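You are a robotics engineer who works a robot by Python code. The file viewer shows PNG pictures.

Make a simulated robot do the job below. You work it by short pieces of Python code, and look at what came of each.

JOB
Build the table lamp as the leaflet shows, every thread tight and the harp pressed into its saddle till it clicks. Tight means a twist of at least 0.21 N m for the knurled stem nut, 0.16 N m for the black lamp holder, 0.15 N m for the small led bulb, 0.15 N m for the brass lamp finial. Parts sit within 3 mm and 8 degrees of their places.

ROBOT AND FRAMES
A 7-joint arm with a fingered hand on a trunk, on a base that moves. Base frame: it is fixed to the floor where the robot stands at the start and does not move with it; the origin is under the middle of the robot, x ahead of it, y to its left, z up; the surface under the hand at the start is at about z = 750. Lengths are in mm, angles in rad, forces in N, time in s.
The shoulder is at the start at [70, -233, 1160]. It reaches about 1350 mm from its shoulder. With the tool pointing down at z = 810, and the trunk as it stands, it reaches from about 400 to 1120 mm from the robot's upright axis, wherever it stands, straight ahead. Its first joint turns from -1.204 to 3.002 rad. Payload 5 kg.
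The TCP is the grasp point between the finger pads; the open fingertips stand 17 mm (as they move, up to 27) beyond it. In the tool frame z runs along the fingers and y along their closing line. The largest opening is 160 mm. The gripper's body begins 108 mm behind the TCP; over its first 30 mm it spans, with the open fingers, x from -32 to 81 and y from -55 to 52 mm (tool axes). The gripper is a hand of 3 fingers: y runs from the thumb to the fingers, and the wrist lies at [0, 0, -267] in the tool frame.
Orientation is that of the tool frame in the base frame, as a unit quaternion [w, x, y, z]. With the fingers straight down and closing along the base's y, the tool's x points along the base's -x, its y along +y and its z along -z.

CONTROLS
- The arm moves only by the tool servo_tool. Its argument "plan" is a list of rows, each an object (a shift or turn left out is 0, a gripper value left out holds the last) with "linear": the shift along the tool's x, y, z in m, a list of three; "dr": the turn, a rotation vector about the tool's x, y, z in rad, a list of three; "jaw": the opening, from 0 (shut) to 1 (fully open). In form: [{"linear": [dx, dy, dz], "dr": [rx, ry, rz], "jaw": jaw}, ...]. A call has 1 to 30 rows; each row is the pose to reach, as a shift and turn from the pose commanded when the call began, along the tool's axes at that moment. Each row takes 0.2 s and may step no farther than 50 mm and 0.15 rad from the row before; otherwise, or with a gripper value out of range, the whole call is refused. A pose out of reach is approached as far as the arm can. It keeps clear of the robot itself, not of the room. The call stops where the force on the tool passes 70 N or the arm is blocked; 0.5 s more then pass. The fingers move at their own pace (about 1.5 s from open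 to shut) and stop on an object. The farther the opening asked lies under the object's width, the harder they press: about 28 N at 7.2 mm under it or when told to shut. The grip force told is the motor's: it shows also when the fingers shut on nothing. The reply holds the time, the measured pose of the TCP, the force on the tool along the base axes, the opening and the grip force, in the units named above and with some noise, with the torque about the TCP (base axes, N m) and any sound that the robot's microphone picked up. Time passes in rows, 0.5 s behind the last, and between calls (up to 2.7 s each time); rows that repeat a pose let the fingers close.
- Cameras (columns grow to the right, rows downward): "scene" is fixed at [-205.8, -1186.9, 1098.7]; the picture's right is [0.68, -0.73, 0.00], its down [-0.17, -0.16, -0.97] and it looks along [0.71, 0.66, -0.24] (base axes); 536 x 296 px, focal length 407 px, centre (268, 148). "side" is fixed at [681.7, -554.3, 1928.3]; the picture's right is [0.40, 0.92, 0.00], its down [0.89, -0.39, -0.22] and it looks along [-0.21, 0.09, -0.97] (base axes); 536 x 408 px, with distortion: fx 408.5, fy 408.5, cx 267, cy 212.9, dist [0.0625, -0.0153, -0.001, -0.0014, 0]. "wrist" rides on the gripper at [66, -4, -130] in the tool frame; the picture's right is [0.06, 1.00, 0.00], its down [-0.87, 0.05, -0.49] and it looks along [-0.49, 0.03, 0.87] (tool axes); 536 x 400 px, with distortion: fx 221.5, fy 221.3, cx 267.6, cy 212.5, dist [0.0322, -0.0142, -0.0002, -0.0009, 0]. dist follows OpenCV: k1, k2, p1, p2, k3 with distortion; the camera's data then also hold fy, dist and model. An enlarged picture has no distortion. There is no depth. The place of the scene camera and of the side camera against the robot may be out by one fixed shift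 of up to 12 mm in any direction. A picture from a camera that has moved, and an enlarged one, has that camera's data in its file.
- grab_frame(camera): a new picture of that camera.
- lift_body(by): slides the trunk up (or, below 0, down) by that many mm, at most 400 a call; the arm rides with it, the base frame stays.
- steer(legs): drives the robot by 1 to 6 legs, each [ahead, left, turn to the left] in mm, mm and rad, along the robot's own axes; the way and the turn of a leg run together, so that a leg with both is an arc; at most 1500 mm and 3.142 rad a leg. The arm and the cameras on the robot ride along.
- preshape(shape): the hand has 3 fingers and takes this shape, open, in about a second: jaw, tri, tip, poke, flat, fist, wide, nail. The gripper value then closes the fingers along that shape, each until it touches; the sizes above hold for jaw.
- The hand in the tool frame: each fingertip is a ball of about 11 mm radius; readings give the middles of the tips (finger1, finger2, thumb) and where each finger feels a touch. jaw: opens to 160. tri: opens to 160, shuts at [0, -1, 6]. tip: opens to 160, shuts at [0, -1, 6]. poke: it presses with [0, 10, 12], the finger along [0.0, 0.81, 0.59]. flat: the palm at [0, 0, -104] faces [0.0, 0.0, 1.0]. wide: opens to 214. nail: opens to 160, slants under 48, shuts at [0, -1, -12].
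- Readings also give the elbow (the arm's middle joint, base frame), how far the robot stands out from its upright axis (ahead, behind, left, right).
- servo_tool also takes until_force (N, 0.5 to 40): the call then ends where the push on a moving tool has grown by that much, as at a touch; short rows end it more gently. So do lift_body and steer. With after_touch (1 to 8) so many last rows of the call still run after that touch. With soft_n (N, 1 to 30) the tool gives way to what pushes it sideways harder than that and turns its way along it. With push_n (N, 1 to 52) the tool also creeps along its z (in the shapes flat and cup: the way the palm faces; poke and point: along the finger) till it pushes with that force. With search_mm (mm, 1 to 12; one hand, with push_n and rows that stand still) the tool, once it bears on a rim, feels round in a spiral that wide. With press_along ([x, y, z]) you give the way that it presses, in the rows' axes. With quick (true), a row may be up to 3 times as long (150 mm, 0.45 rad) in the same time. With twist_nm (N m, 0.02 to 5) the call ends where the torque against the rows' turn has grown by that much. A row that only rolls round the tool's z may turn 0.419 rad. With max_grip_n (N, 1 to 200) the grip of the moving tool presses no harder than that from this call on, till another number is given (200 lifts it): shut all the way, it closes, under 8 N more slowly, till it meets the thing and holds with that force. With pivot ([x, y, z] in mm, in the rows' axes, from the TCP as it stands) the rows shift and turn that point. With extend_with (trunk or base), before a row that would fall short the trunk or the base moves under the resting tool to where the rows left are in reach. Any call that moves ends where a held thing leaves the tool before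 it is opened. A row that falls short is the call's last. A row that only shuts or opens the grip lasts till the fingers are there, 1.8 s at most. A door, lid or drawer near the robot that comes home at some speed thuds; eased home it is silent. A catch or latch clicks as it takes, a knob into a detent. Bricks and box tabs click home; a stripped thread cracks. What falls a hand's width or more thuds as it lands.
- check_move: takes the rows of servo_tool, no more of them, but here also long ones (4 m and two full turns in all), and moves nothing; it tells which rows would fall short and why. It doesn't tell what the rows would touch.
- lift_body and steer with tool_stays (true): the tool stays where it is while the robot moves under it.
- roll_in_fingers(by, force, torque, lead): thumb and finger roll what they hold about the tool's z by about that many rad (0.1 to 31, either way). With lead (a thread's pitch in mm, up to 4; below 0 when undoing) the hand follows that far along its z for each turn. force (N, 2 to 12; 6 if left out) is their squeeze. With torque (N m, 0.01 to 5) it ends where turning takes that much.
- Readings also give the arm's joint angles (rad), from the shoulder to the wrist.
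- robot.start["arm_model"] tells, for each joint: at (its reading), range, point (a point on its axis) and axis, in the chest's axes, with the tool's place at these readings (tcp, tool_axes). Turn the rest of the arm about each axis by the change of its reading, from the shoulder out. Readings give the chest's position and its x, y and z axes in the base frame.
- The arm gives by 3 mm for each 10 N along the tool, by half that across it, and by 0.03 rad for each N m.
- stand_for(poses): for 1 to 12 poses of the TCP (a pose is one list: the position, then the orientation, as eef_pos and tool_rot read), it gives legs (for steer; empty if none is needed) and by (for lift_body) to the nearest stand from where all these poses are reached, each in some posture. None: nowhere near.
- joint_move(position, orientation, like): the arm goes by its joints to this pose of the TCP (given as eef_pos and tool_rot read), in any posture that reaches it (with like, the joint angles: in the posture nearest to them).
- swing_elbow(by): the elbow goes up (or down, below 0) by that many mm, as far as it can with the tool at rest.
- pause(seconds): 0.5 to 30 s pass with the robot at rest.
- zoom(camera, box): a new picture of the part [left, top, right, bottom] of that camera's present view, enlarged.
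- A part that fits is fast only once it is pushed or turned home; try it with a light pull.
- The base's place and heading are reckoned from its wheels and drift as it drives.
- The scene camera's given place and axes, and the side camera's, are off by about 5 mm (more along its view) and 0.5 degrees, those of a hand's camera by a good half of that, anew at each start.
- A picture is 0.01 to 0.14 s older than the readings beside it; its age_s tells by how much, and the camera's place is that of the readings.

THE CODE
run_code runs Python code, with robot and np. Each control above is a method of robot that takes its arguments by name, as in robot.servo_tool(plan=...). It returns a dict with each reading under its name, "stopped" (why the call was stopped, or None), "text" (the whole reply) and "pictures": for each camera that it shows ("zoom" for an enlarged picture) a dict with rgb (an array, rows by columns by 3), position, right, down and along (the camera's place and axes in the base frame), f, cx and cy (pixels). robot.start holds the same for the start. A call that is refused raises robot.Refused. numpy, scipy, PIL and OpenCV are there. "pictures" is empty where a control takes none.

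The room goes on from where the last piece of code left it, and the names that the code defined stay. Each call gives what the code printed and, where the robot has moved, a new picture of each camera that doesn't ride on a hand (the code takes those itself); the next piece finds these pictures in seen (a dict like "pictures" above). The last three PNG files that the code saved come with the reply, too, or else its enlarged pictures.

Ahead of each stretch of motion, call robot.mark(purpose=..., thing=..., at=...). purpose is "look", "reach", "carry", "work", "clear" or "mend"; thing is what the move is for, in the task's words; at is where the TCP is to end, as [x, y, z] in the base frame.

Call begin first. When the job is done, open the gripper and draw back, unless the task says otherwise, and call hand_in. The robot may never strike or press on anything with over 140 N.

Request:
begin()

```text
The code runs in /workdir/runs/start0.
clock: 0.0
eef_pos: [580.5, -546.0, 1035.9]
tool_rot: [0.0, 0.0, 1.0, 0.0]
force: [-0.3, 0.0, 0.6]
wrist_torque: [0.02, 0.03, 0.01]
finger_gap: 160.0
gripper_force: 0.0
shape: jaw
fingertips: [[15.2, 90.1, 6.6], [-14.9, 89.9, 7.0], [-0.1, -92.5, 5.2]]
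joint angles: [-0.199, 2.19, 0.241, 2.039, -1.269, 0.527, 0.689]
elbow: [175.2, -683.6, 1478.6]
trunk travel left (down, up): [-550.0, 390.0]
robot x, y, heading: [-0.1, 0.2, 0.001]
stands out: [641.0, 280.0, 280.0, 795.0]
chest position: [3.5, -5.7, 1159.1]
chest axes: [[1.0, 0.0, -0.0026], [0.0, 1.0, 0.0055], [0.0026, -0.0055, 1.0]]
at 0 s; pictures: scene, side
```

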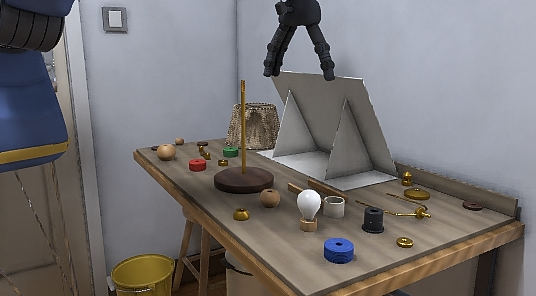

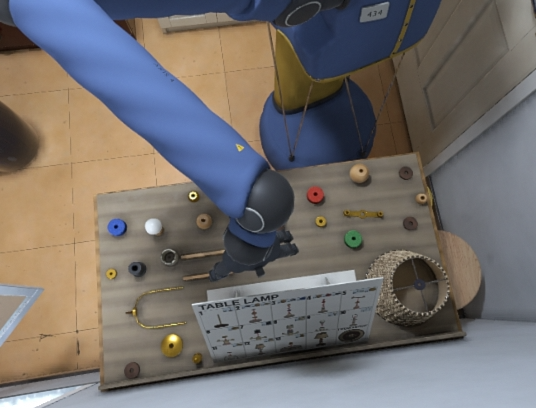

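```python
from PIL import Image
import cv2, json
def sv(p,name):
    Image.fromarray(p['rgb']).save(name)
print(robot.start.keys())
print({k:v for k,v in robot.start.items() if k not in('pictures','text')})
r=robot.zoom(camera='side',box=[185,265,395,375]); z=r['pictures']['zoom']; print({k:v for k,v in z.items() if k!='rgb'}, z['rgb'].shape); sv(z,'a.png')
r=robot.grab_frame(camera='wrist'); z=r['pictures']['wrist']; print({k:v for k,v in z.items() if k!='rgb'}, z['rgb'].shape); sv(z,'b.png')
```

```text
dict_keys(['stopped', 'text', 'clock', 'eef_pos', 'tool_rot', 'force', 'wrist_torque', 'finger_gap', 'gripper_force', 'shape', 'fingertips', 'joint angles', 'elbow', 'trunk travel left (down, up)', 'robot x, y, heading', 'stands out', 'chest position', 'chest axes', 'pictures', 'arm_model'])
{'stopped': None, 'clock': 0.0, 'eef_pos': [580.5, -546.0, 1035.9], 'tool_rot': [0.0, 0.0, 1.0, 0.0], 'force': [-0.3, 0.0, 0.6], 'wrist_torque': [0.02, 0.03, 0.01], 'finger_gap': 160.0, 'gripper_force': 0.0, 'shape': 'jaw', 'fingertips': [[15.2, 90.1, 6.6], [-14.9, 89.9, 7.0], [-0.1, -92.5, 5.2]], 'joint angles': [-0.199, 2.19, 0.241, 2.039, -1.269, 0.527, 0.689], 'elbow': [175.2, -683.6, 1478.6], 'trunk travel left (down, up)': [-550.0, 390.0], 'robot x, y, heading': [-0.1, 0.2, 0.001], 'stands out': [641.0, 280.0, 280.0, 795.0], 'chest position': [3.5, -5.7, 1159.1], 'chest axes': [[1.0, 0.0, -0.0026], [0.0, 1.0, 0.0055], [0.0026, -0.0055, 1.0]], 'arm_model': {'at': [-0.19967, 2.18952, 0.24086, 2.03802, -1.26885, 0.52657, 0.68941], 'range': [[-1.15192, 2.96706], [-0.40143, 2.56563], [-2.56563, 2.56563], [0.03491, 2.51327], [-1.46608, 1.46608], [-2.00713, 2.00713], [-3.00197, 3.00197]], 'point': [[67.0, -138.9, 1.5], [67.0, -226.9, 2.0], [86.1, -363.6, 98.5], [168.1, -677.4, 323.9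], [542.1, -494.9, 233.6], [572.5, -532.3, 152.6], [572.8, -532.8, 97.6]], 'axis': [[0.0, -1.0, 0.0055], [-0.9806, 0.0011, 0.1958], [0.1135, -0.8115, 0.5733], [-0.0791, 0.5678, 0.8194], [0.5474, -0.6622, 0.5117], [0.7719, 0.6357, -0.0031], [0.0044, -0.0102, -0.9999]], 'slides': [False, False, False, False, False, False, False], 'tcp': [573.7, -535.0, -114.1], 'tool_axes': [[-1.0, 0.0004, -0.0044], [0.0004, 0.9999, -0.0102], [0.0044, -0.0102, -0.9999]]}}
{'position': array([ 681.7, -554.3, 1928.3]), 'right': array([0.3962, 0.9182, 0.    ]), 'down': array([ 0.8946, -0.3861, -0.2249]), 'along': array([-0.2065,  0.0891, -0.9744]), 'f': 1047.8, 'cx': 209.4, 'cy': -68.5, 'age_s': 0.027} (408, 536, 3)
{'position': array([ 512.9, -550.3, 1164.9]), 'right': array([-6.30e-02,  9.98e-01,  5.00e-04]), 'down': array([0.8691, 0.0546, 0.4916]), 'along': array([ 0.4906,  0.0314, -0.8708]), 'f': 221.5, 'cx': 267.6, 'cy': 212.5, 'fy': 221.3, 'dist': array([ 0.0322, -0.0142, -0.0002, -0.0009,  0.    ]), 'model': 'radial', 'age_s': 0.04} (400, 536, 3)
at 0 s; pictures: a.png, b.png
```

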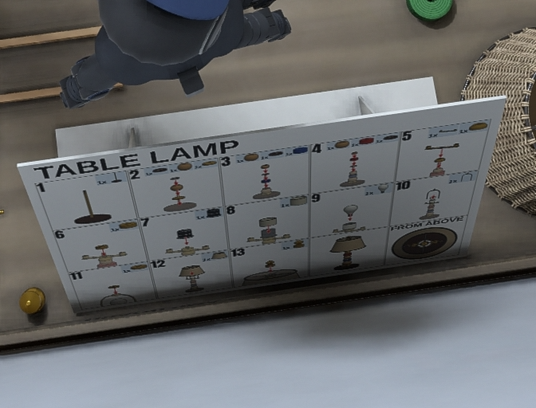

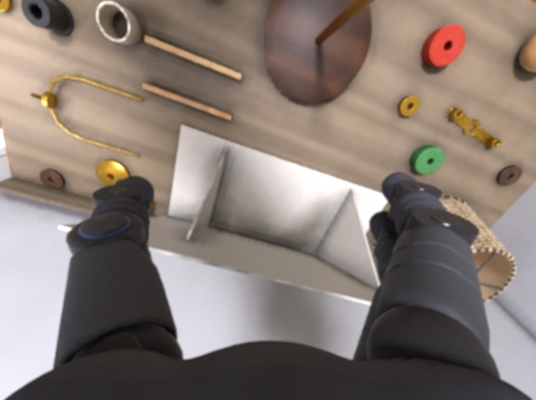

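```python
def zoom(cam,box,name=None,scale=2):
    r=robot.zoom(camera=cam,box=box); z=r['pictures']['zoom']
    if name:
        im=Image.fromarray(z['rgb']); im=im.resize((int(im.width*scale),int(im.height*scale)),Image.LANCZOS); im.save(name)
    return z
z1=zoom('side',[190,295,270,355],'a.png')
z2=zoom('side',[250,285,330,345],'b.png')
z3=zoom('side',[305,278,385,338],'c.png')
```

```text
at 0 s; pictures: a.png, b.png, c.png
```

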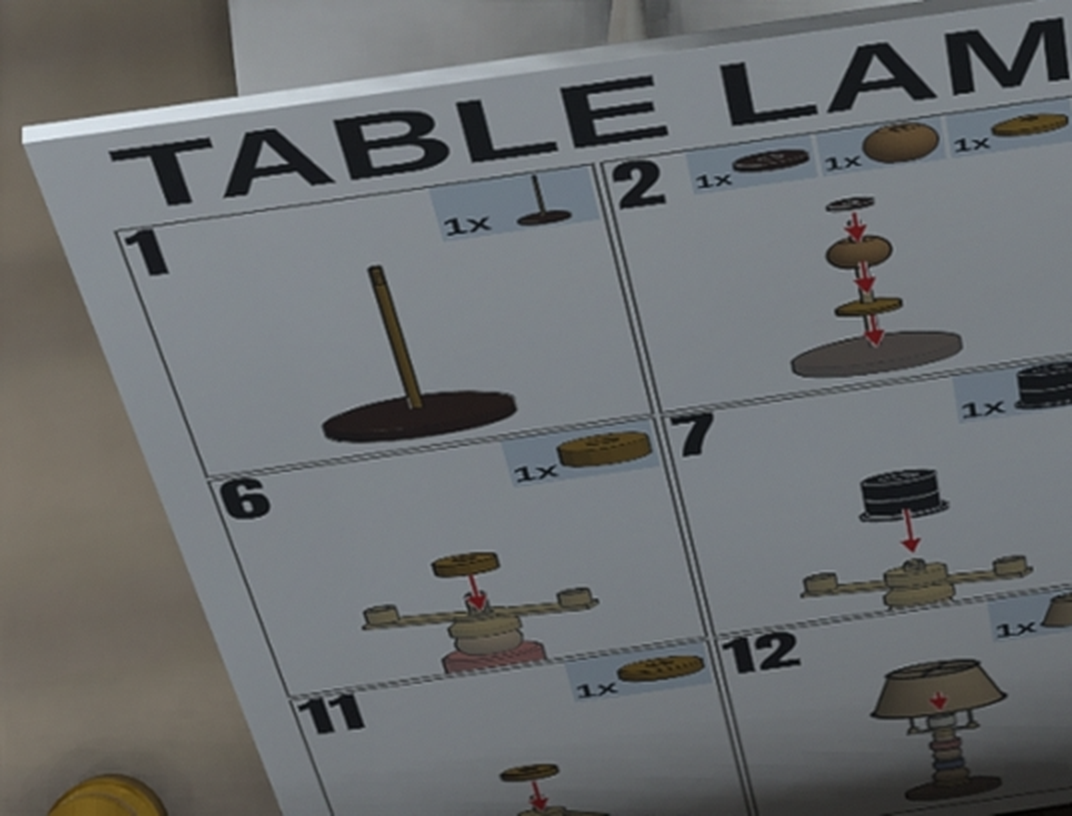

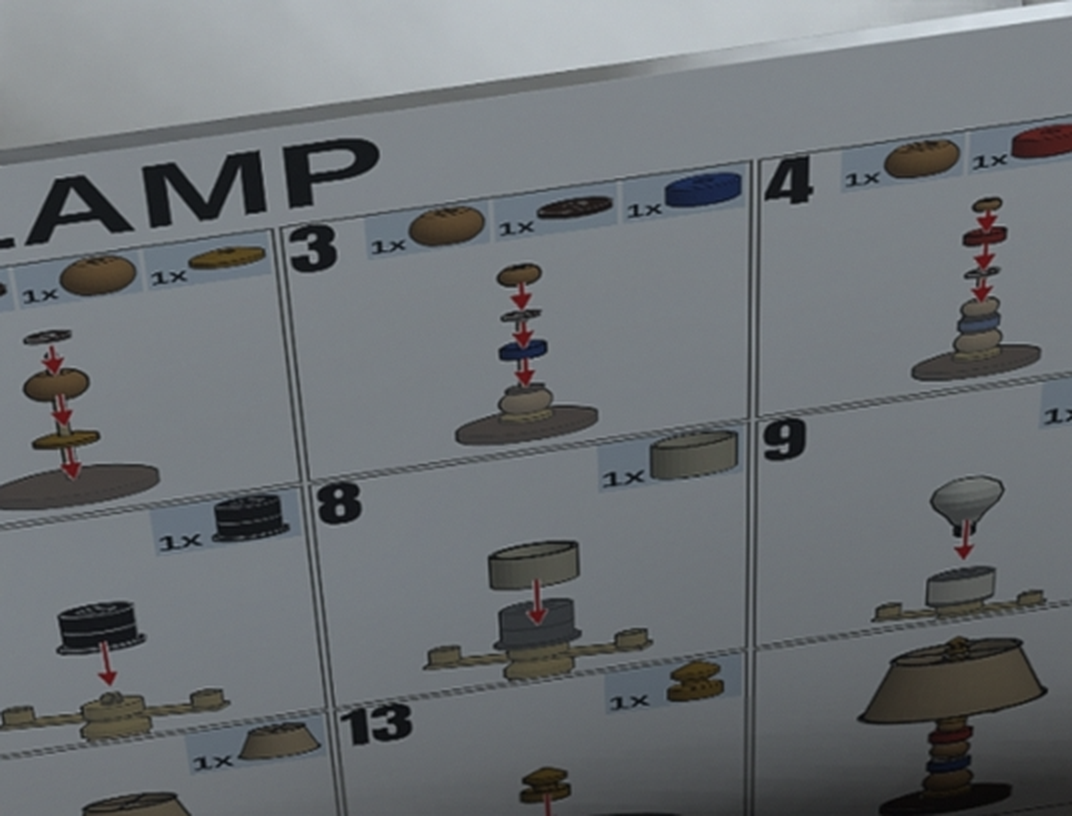

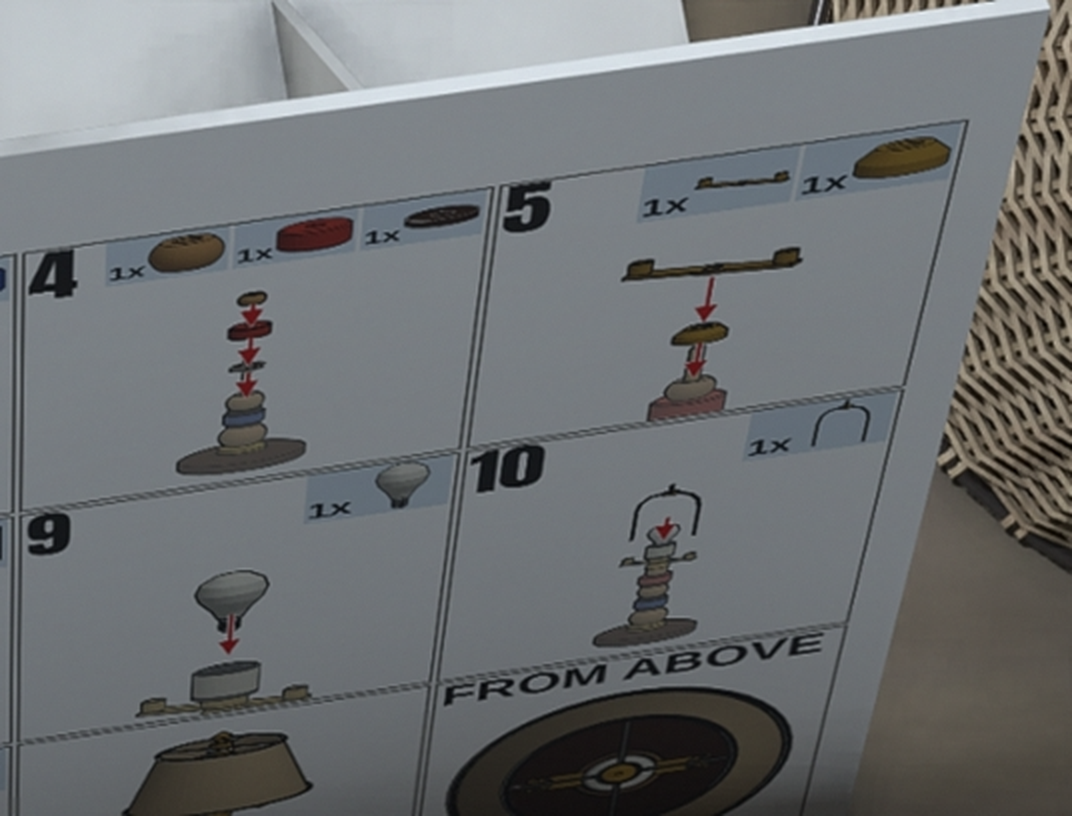

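```python
def ray(p,u,v):
    if 'dist' in p and p.get('dist') is not None:
        K=np.array([[p['f'],0,p['cx']],[0,p['fy'],p['cy']],[0,0,1]])
        x,y=cv2.undistortPoints(np.array([[[u,v]]],float),K,np.array(p['dist']))[0,0]
    else:
        x=(u-p['cx'])/p['f']; y=(v-p['cy'])/p['f']
    d=np.array(p['right'])*x+np.array(p['down'])*y+np.array(p['along'])
    return np.array(p['position'],float), d/np.linalg.norm(d)
def proj(p,P):
    P=np.atleast_2d(np.array(P,float))-np.array(p['position'])
    c=np.stack([P@np.array(p['right']),P@np.array(p['down']),P@np.array(p['along'])],1)
    x=c[:,0]/c[:,2]; y=c[:,1]/c[:,2]
    if 'dist' in p and p.get('dist') is not None:
        k1,k2,p1,p2,k3=p['dist']; r2=x*x+y*y; f=1+k1*r2+k2*r2**2+k3*r2**3
        x,y=x*f+2*p1*x*y+p2*(r2+2*x*x), y*f+p1*(r2+2*y*y)+2*p2*x*y
        return np.stack([x*p['f']+p['cx'],y*p['fy']+p['cy']],1)
    return np.stack([x*p['f']+p['cx'],y*p['f']+p['cy']],1)
def onz(p,u,v,z):
    o,d=ray(p,u,v); return o+d*(z-o[2])/d[2]
def tri(*obs):
    A=np.zeros((3,3)); b=np.zeros(3); R=[]
    for p,u,v in obs:
        o,d=ray(p,u,v); M=np.eye(3)-np.outer(d,d); A+=M; b+=M@o; R.append((o,d))
    P=np.linalg.solve(A,b)
    return P,[np.linalg.norm(np.cross(P-o,d)) for o,d in R]
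S0=robot.start['pictures']['side']; C0=robot.start['pictures']['scene']
tiles=[]
for (x,y) in [(185,295),(245,285),(305,275),(195,325),(255,320),(315,305)]:
    for k in range(4):
        tiles.append(zoom('side',[x,y,x+80,y+60]))
# homography in normalised coords
def nrm(p,u,v): return ((u-p['cx'])/p['f'],(v-p['cy'])/p['f'])
zz=zoom('side',[185,265,395,375],'a.png')
print(zz['f'],zz['cx'],zz['cy'])
src=np.array([nrm(zz,*q) for q in [(18,165),(506,98),(470,254),(76,317)]],np.float32)
W,H=2000,1400
dst=np.array([(0,0),(W,0),(W,H),(0,H)],np.float32)
Hm=cv2.getPerspectiveTransform(src,dst)
acc=np.zeros((H,W,3)); wt=np.zeros((H,W,1))
for t in tiles:
    Kinv=np.array([[1/t['f'],0,-t['cx']/t['f']],[0,1/t['f'],-t['cy']/t['f']],[0,0,1]])
    w=cv2.warpPerspective(t['rgb'].astype(np.float32),Hm@Kinv,(W,H),flags=cv2.INTER_CUBIC)
    m=cv2.warpPerspective(np.ones(t['rgb'].shape[:2],np.float32),Hm@Kinv,(W,H))[...,None]>0.999
    acc+=w*m; wt+=m
L=acc/np.maximum(wt,1)
bg=cv2.GaussianBlur(cv2.dilate(L.astype(np.float32),np.ones((61,61))),(0,0),25)
Ln=np.clip(L/np.maximum(bg.mean(2,keepdims=True),10)*240,0,255).astype(np.uint8)
Image.fromarray(Ln).save('a.png')
Image.fromarray(Ln[150:650,:1250]).save('b.png')
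Image.fromarray(Ln[850:,:]).save('c.png')
```

```text
1047.8 209.4 -68.5
at 0 s; pictures: a.png, b.png, c.png
```

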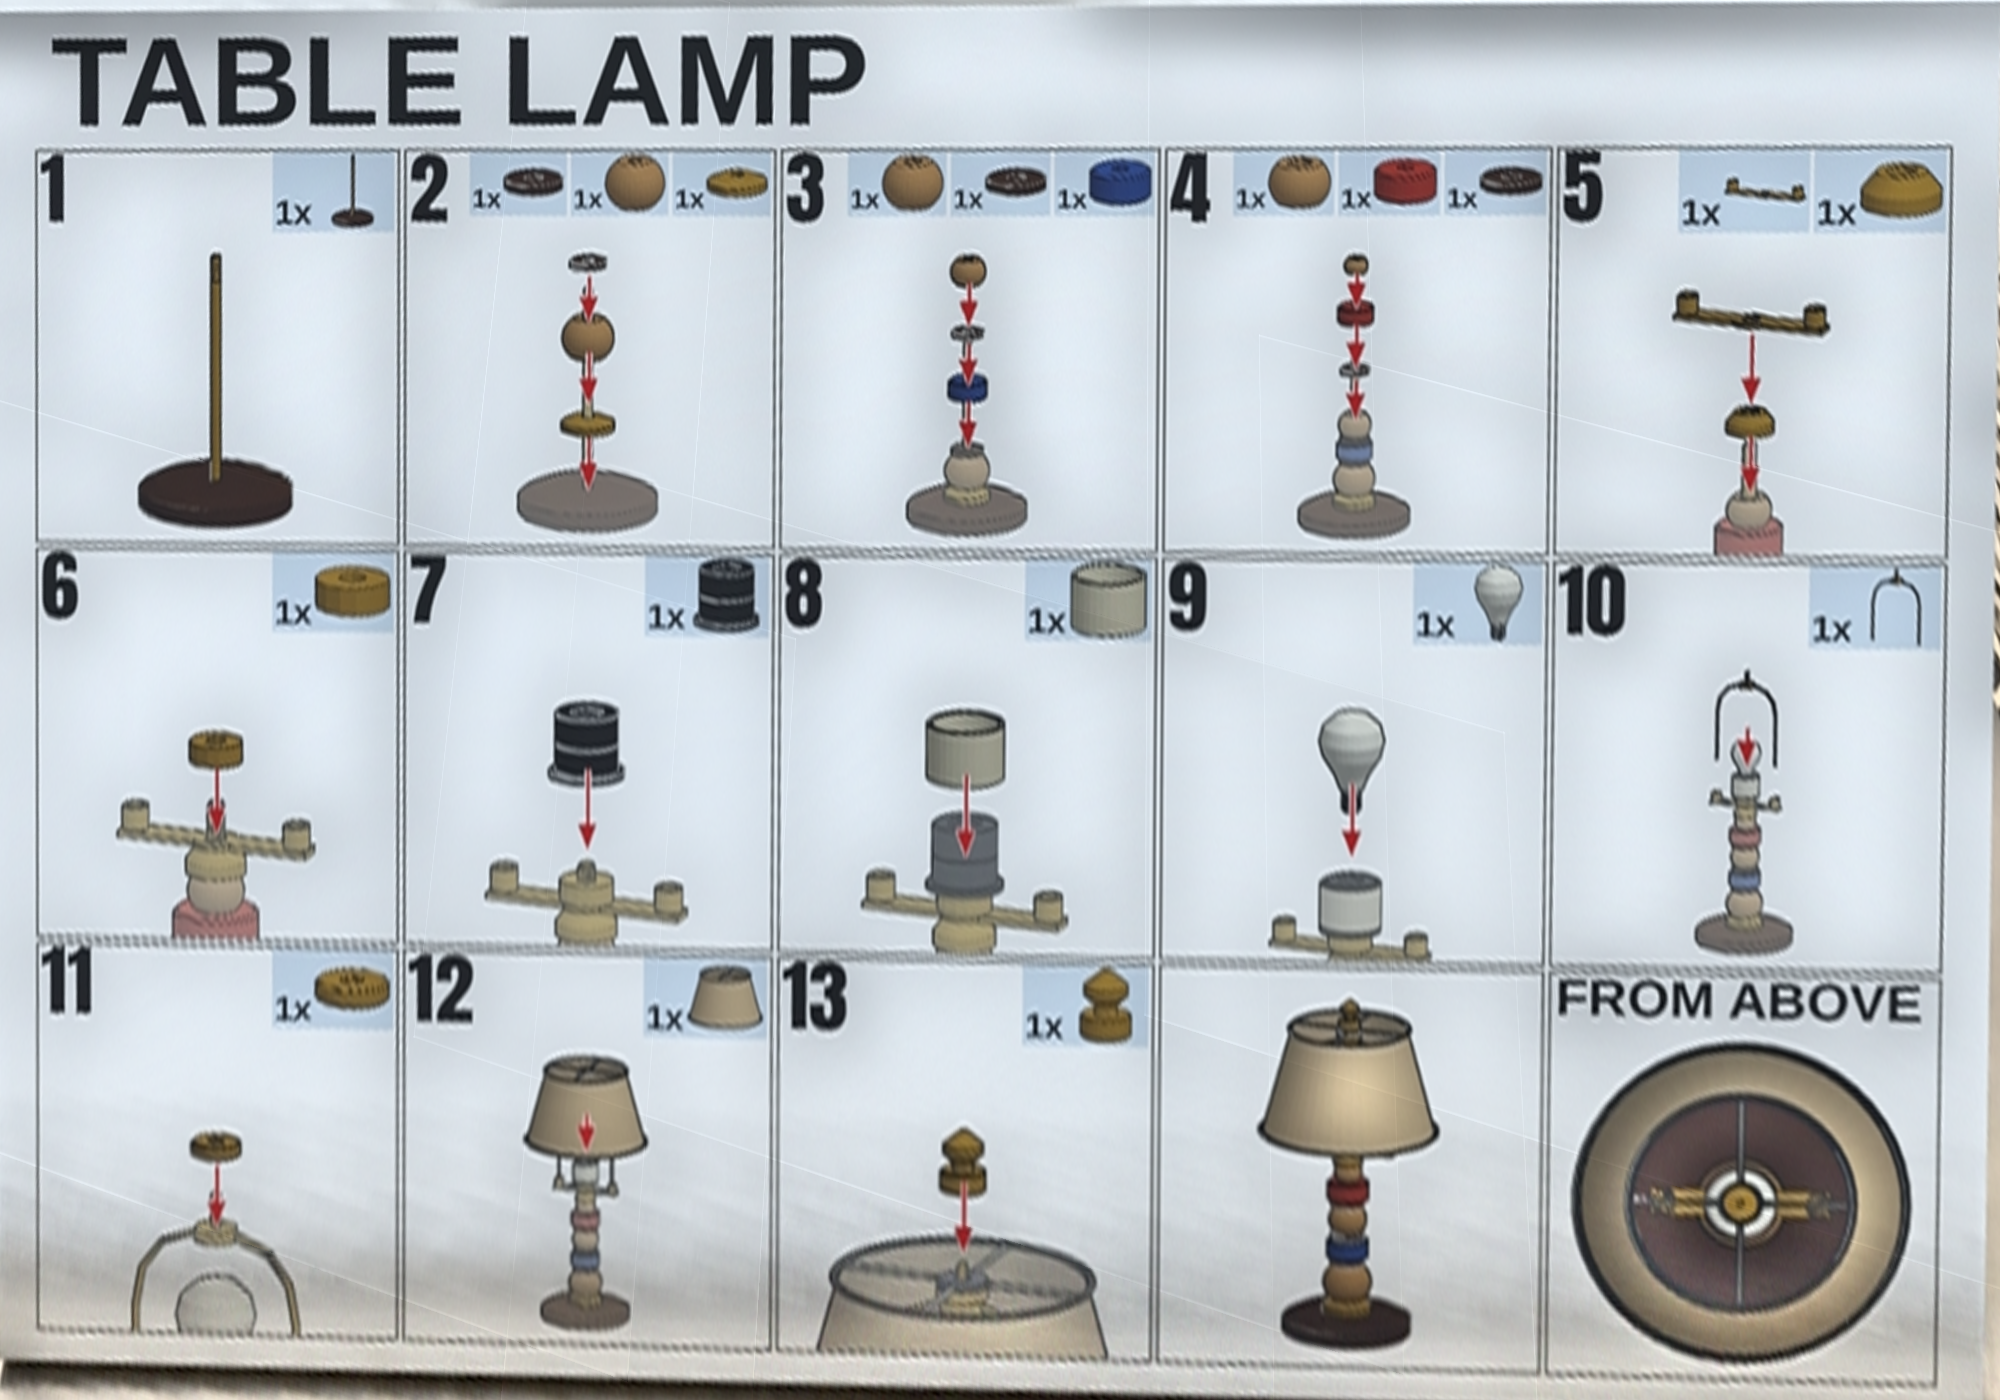

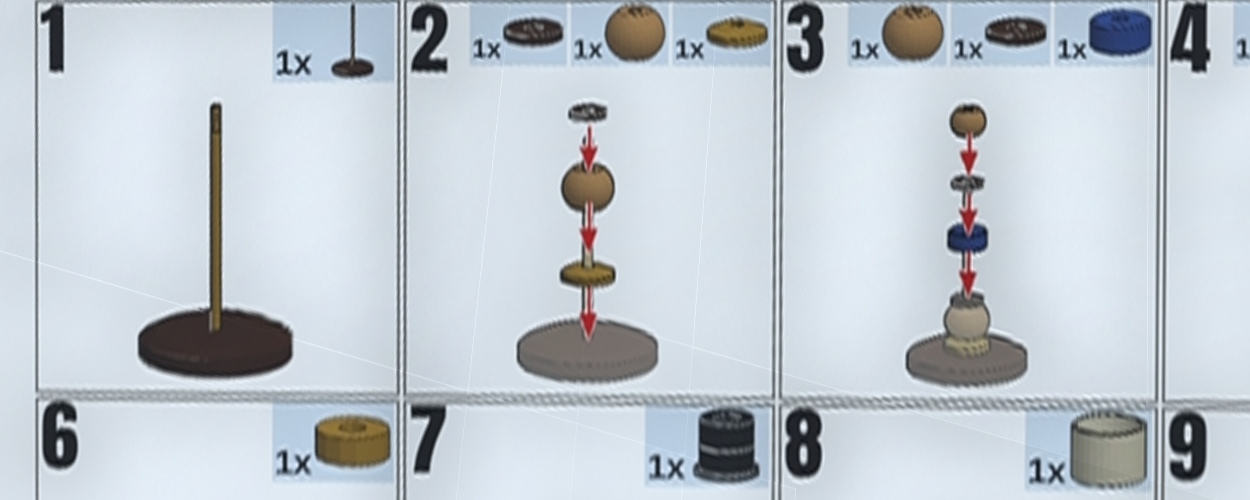

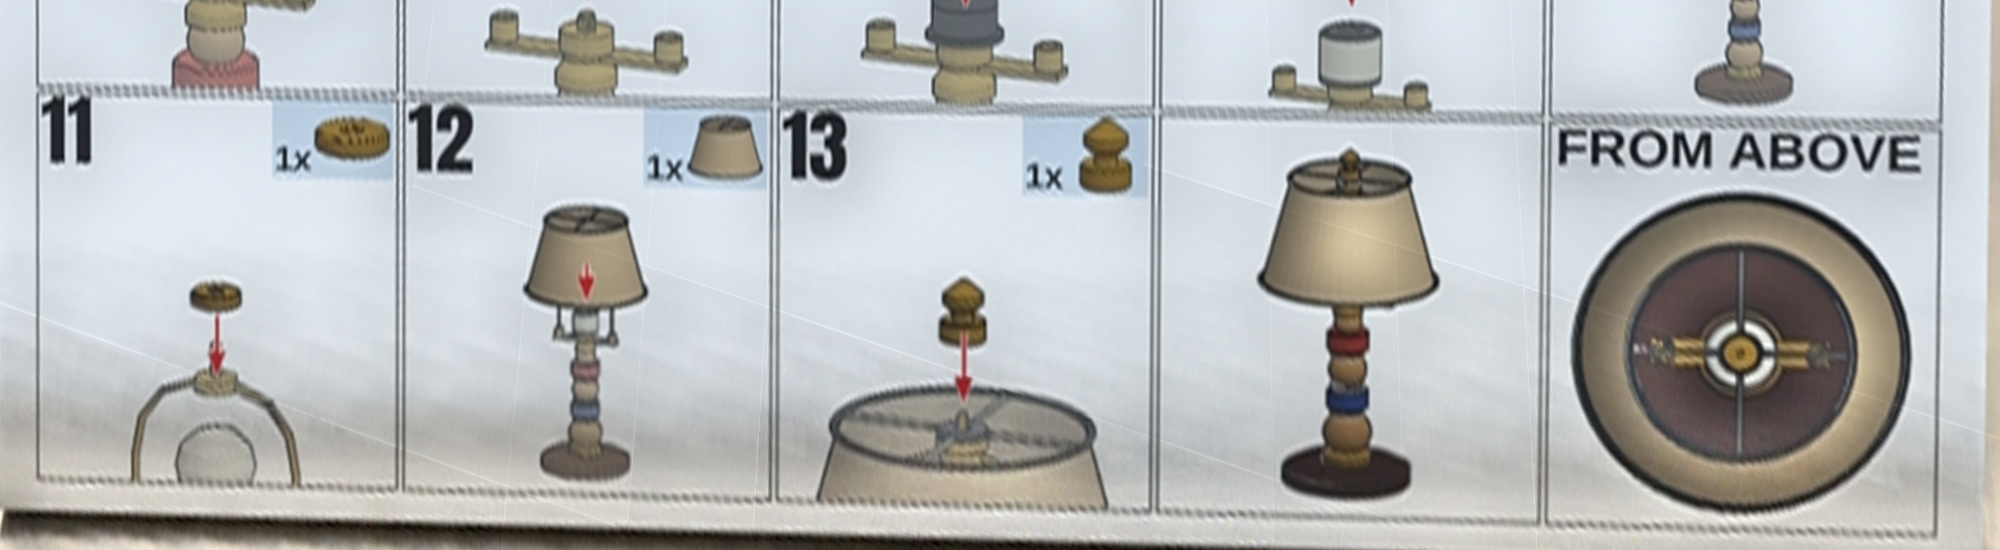

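```python
za=zoom('side',[90,175,250,297],'a.png')
zb=zoom('side',[90,275,250,397],'b.png')
zc=zoom('side',[295,145,455,267],'c.png')
```

```text
at 0 s; pictures: a.png, b.png, c.png
```

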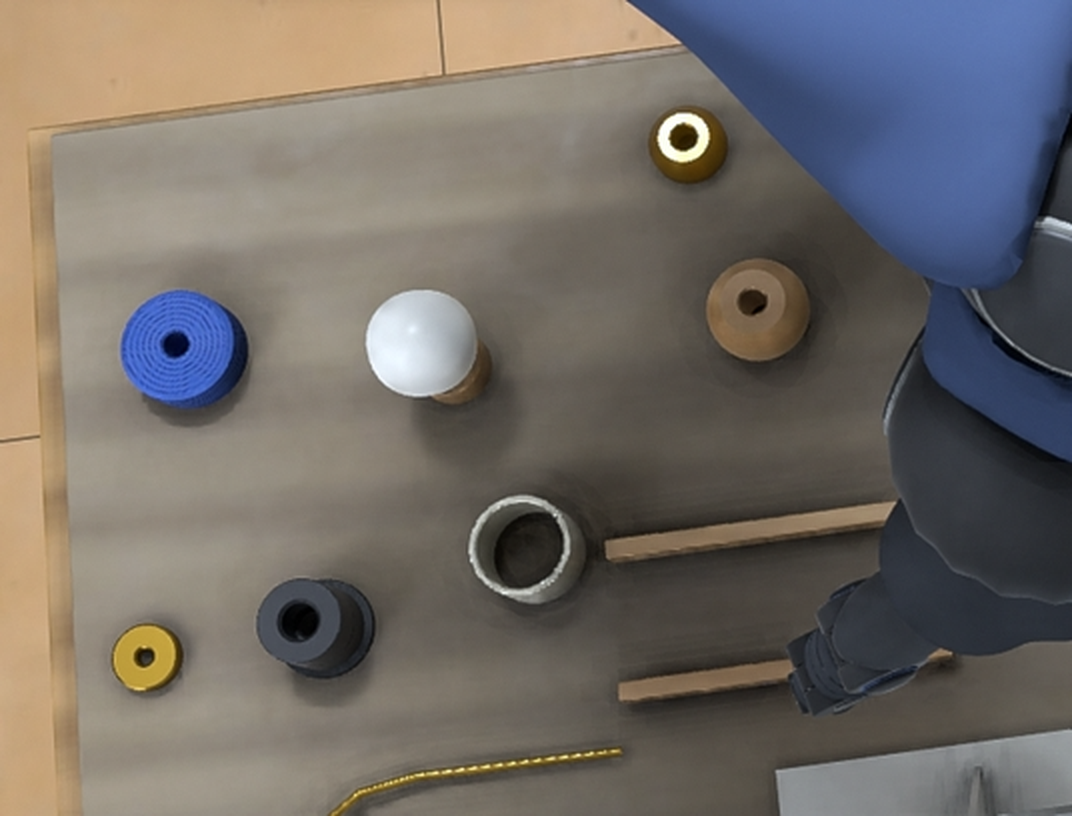

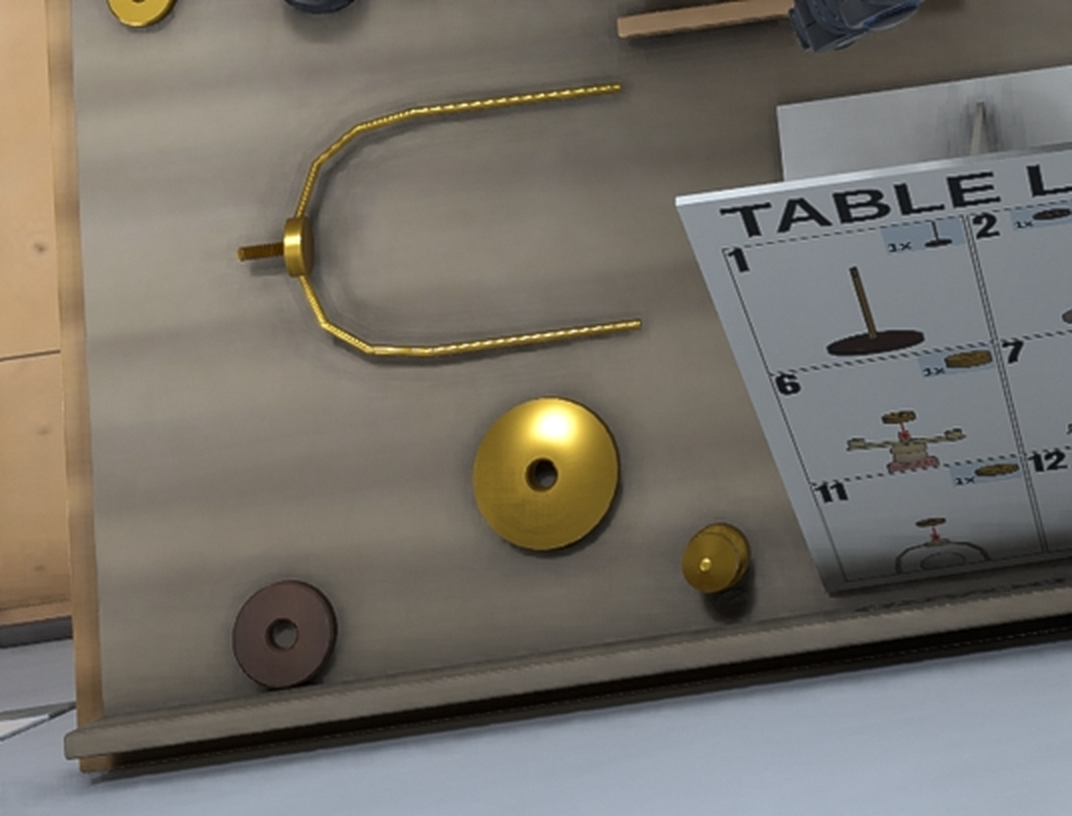

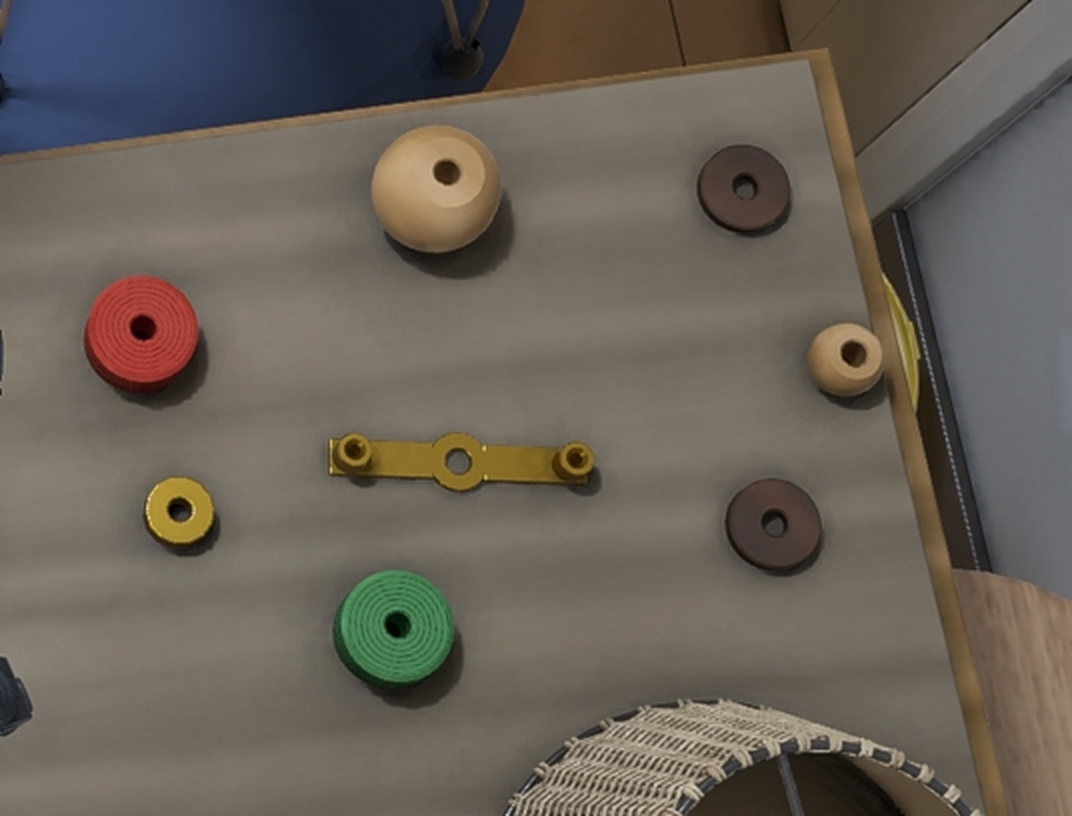

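```python
ca=zoom('scene',[130,70,310,205],'a.png')
cb=zoom('scene',[220,170,380,270],'b.png')
cc=zoom('scene',[350,160,510,260],'c.png')
print(ca['rgb'].shape)
```

```text
(296, 536, 3)
at 0 s; pictures: a.png, b.png, c.png
```

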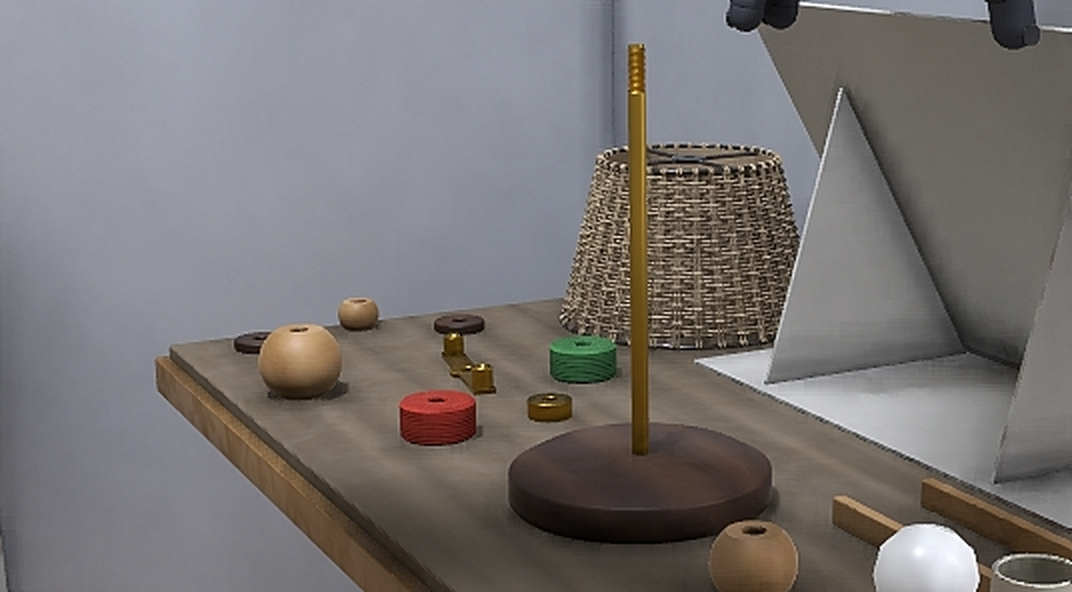

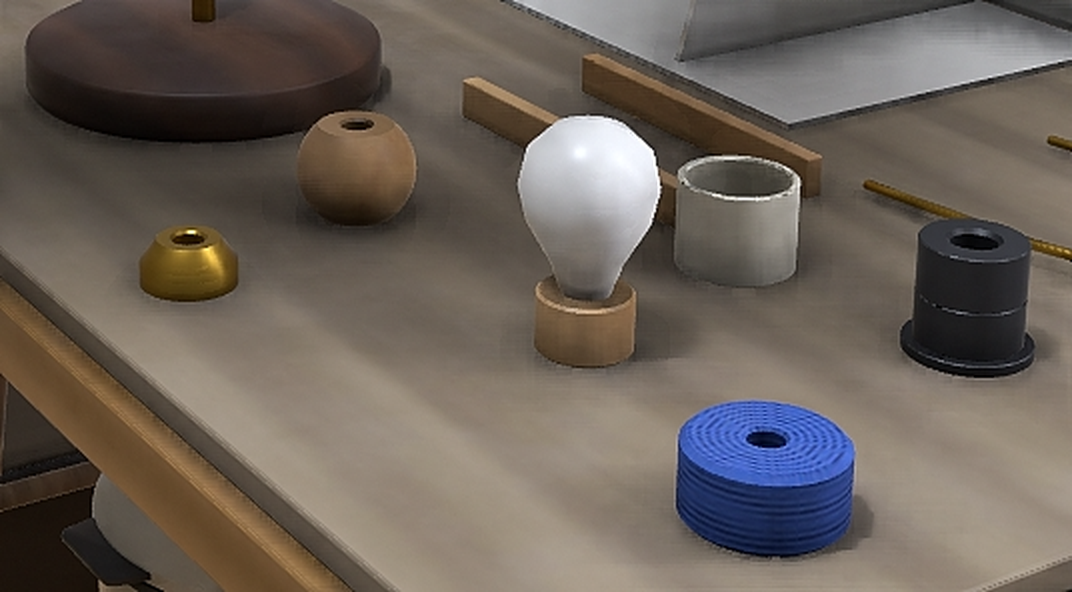

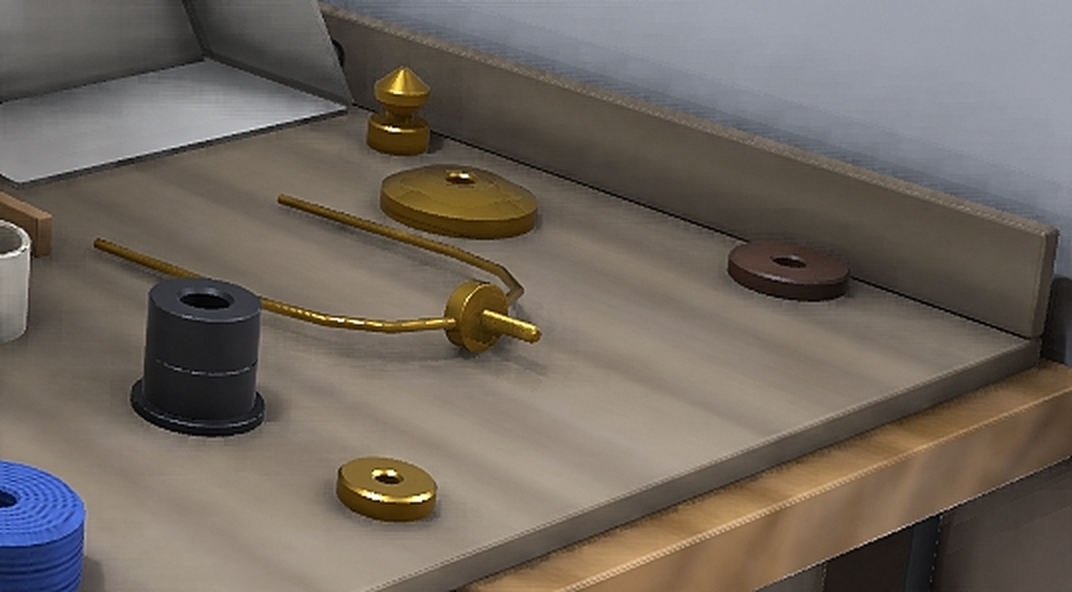

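```python
def h(p,u,v,s=2): return (p,(u+0.5)/s-0.5,(v+0.5)/s-0.5)
pairs={
'blue':(h(za,175,344),h(cb,766,439)),
'cap':(h(za,684,136),h(cb,188,236)),
'ballM':(h(za,752,301),h(cb,356,123)),
'sleeve':(h(za,520,548),h(cb,739,177)),
'holder':(h(za,298,621),h(cb,975,240)),
'washer':(h(za,144,657),h(cc,387,476)),
'foot':(h(zb,541,474),h(cc,460,176)),
'finial':(h(zb,706,565),h(cc,404,67)),
'sp1':(h(zb,282,634),h(cc,788,261)),
'harp_tip':(h(zb,238,254),h(cc,540,336)),
'harp_l1':(h(zb,620,88),h(cc,96,243)),
'harp_l2':(h(zb,641,324),h(cc,280,199)),
'red':(h(zc,143,327),h(ca,438,400)),
'nut':(h(zc,180,510),h(ca,549,399)),
'green':(h(zc,398,625),h(ca,583,344)),
'ballL':(h(zc,447,172),h(ca,299,328)),
'ballS':(h(zc,853,353),h(ca,358,300)),
'sp2':(h(zc,744,186),h(ca,259,340)),
'sp3':(h(zc,774,522),h(ca,459,321)),
'sad1':(h(zc,353,448),h(ca,482,367)),
'sad2':(h(zc,577,457),h(ca,453,336)),
'bulbc':(h(za,421,343),h(cb,590,185)),
}
T0={}
for k,v in pairs.items():
    P,e=tri(*v); T0[k]=P; print(k,P.round(1),np.round(e,1))
W0=robot.grab_frame(camera='wrist')['pictures']['wrist']
w1=zoom('wrist',[240,0,400,120],'a.png')
w2=zoom('wrist',[376,10,536,200],'b.png')
w3=zoom('wrist',[0,0,260,200],'c.png')
```

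```text
blue [ 310.2 -857.8  792.2] [2.9 2.9]
cap [ 309.7 -627.9  787.6] [3.4 3.4]
ballM [ 393.8 -626.7  805.4] [3.6 3.6]
sleeve [ 451.2 -752.7  801.3] [3.4 3.4]
holder [ 444.2 -845.5  806.3] [3.5 3.5]
washer [ 426.1 -916.8  776.4] [3. 3.]
foot [ 671.8 -830.1  784. ] [4.4 4.4]
finial [ 729.  -778.9  804.6] [4.9 4.9]
sp1 [ 687.3 -946.3  775.5] [3.8 3.8]
harp_tip [ 543.5 -913.   782.1] [4.1 4.1]
harp_l1 [ 541.8 -749.   772.1] [3.5 3.5]
harp_l2 [ 633.4 -775.4  771.4] [4.2 4.2]
red [ 449.1 -304.5  799. ] [4.1 4.1]
nut [ 525.9 -321.3  787.1] [4. 4.]
green [ 608.4 -261.8  799.6] [4.7 4.7]
ballL [ 443.1 -162.5  823.8] [3.4 3.4]
ballS [579.7 -32.6 802.1] [4. 4.]
sp2 [491.7 -31.9 785.2] [3.1 3.1]
sp3 [631.  -91.7 785.8] [4.6 4.6]
sad1 [ 532.  -244.2  794.2] [4.4 4.4]
sad2 [ 573.4 -158.9  794.9] [4.5 4.5]
bulbc [ 361.2 -756.7  825. ] [3.6 3.6]
at 0 s; pictures: a.png, b.png, c.png
```

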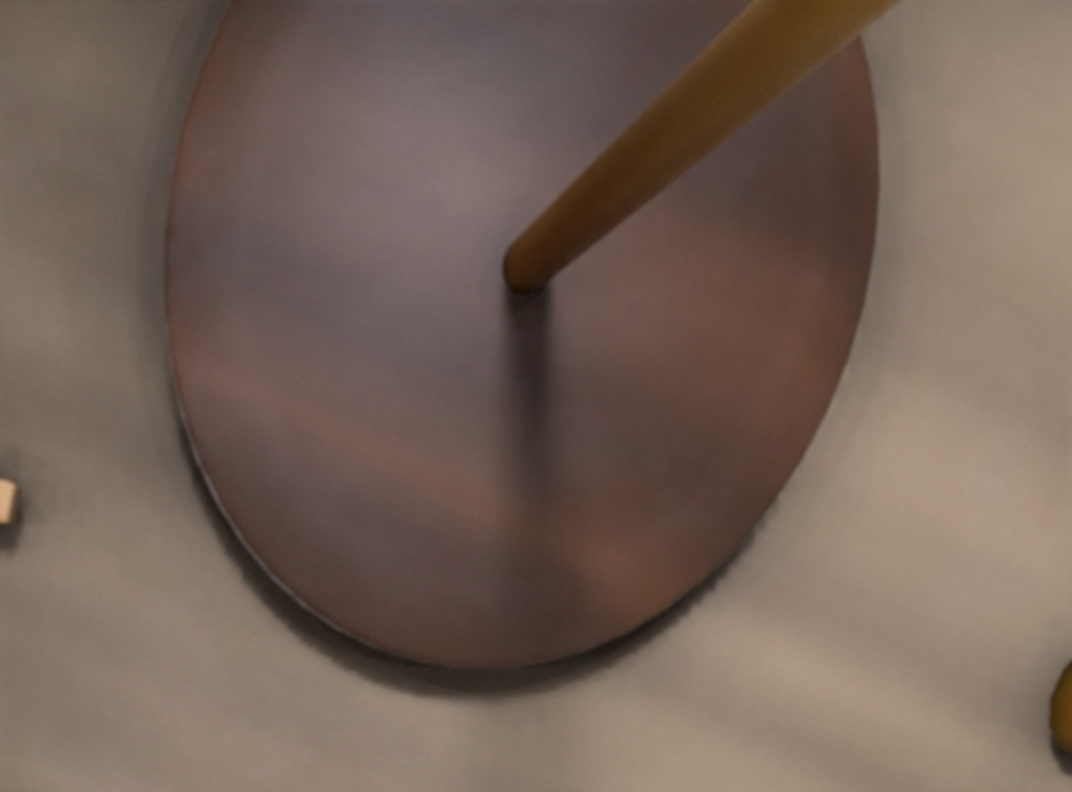

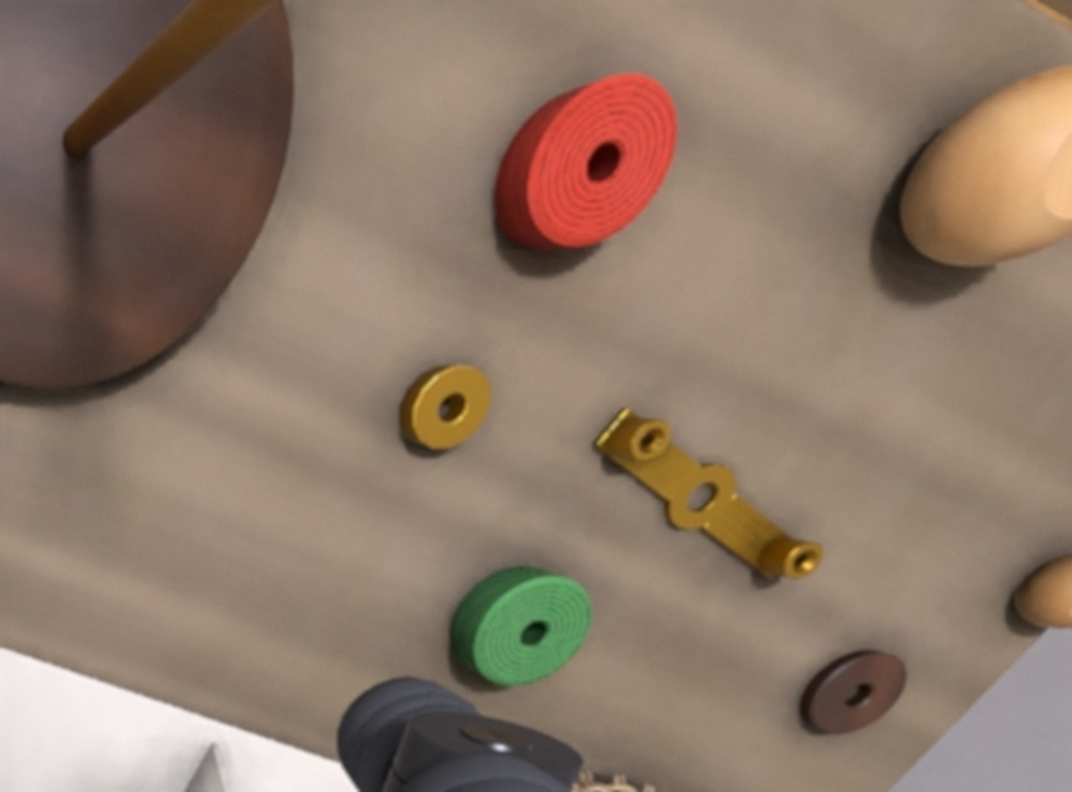

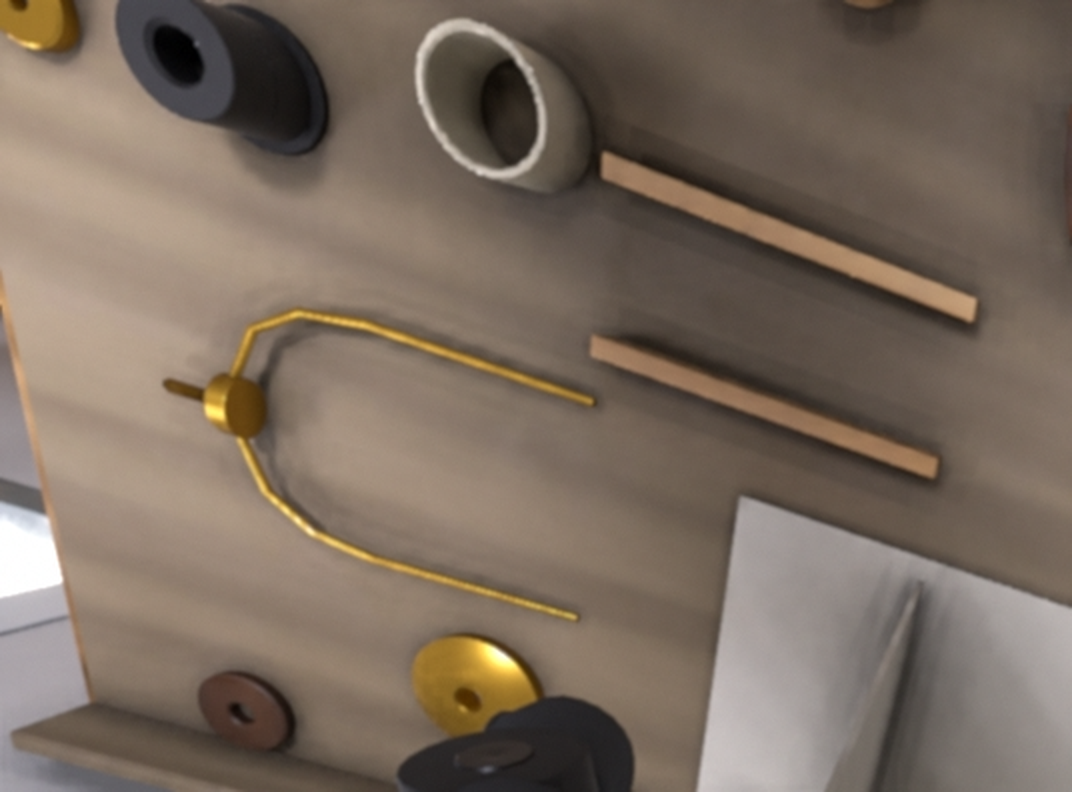

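```python
cf=zoom('scene',[255,45,345,95],'a.png')
cs=zoom('scene',[200,150,290,200],'b.png')
cs2=zoom('scene',[200,65,290,115],'c.png')
r=robot.pause(seconds=0.5) if False else None
print(proj(cf,[[580.5-15.2,-546+90.1,1035.9-6.6],[580.5+14.9,-546+89.9,1035.9-7],[580.6,-546-92.5,1035.9-5.2]])*2)
```

```text
[[119.72644649 373.31387886]
 [213.551591   368.62846946]
 [853.89192768 404.56909481]]
at 0 s; pictures: a.png, b.png, c.png
```

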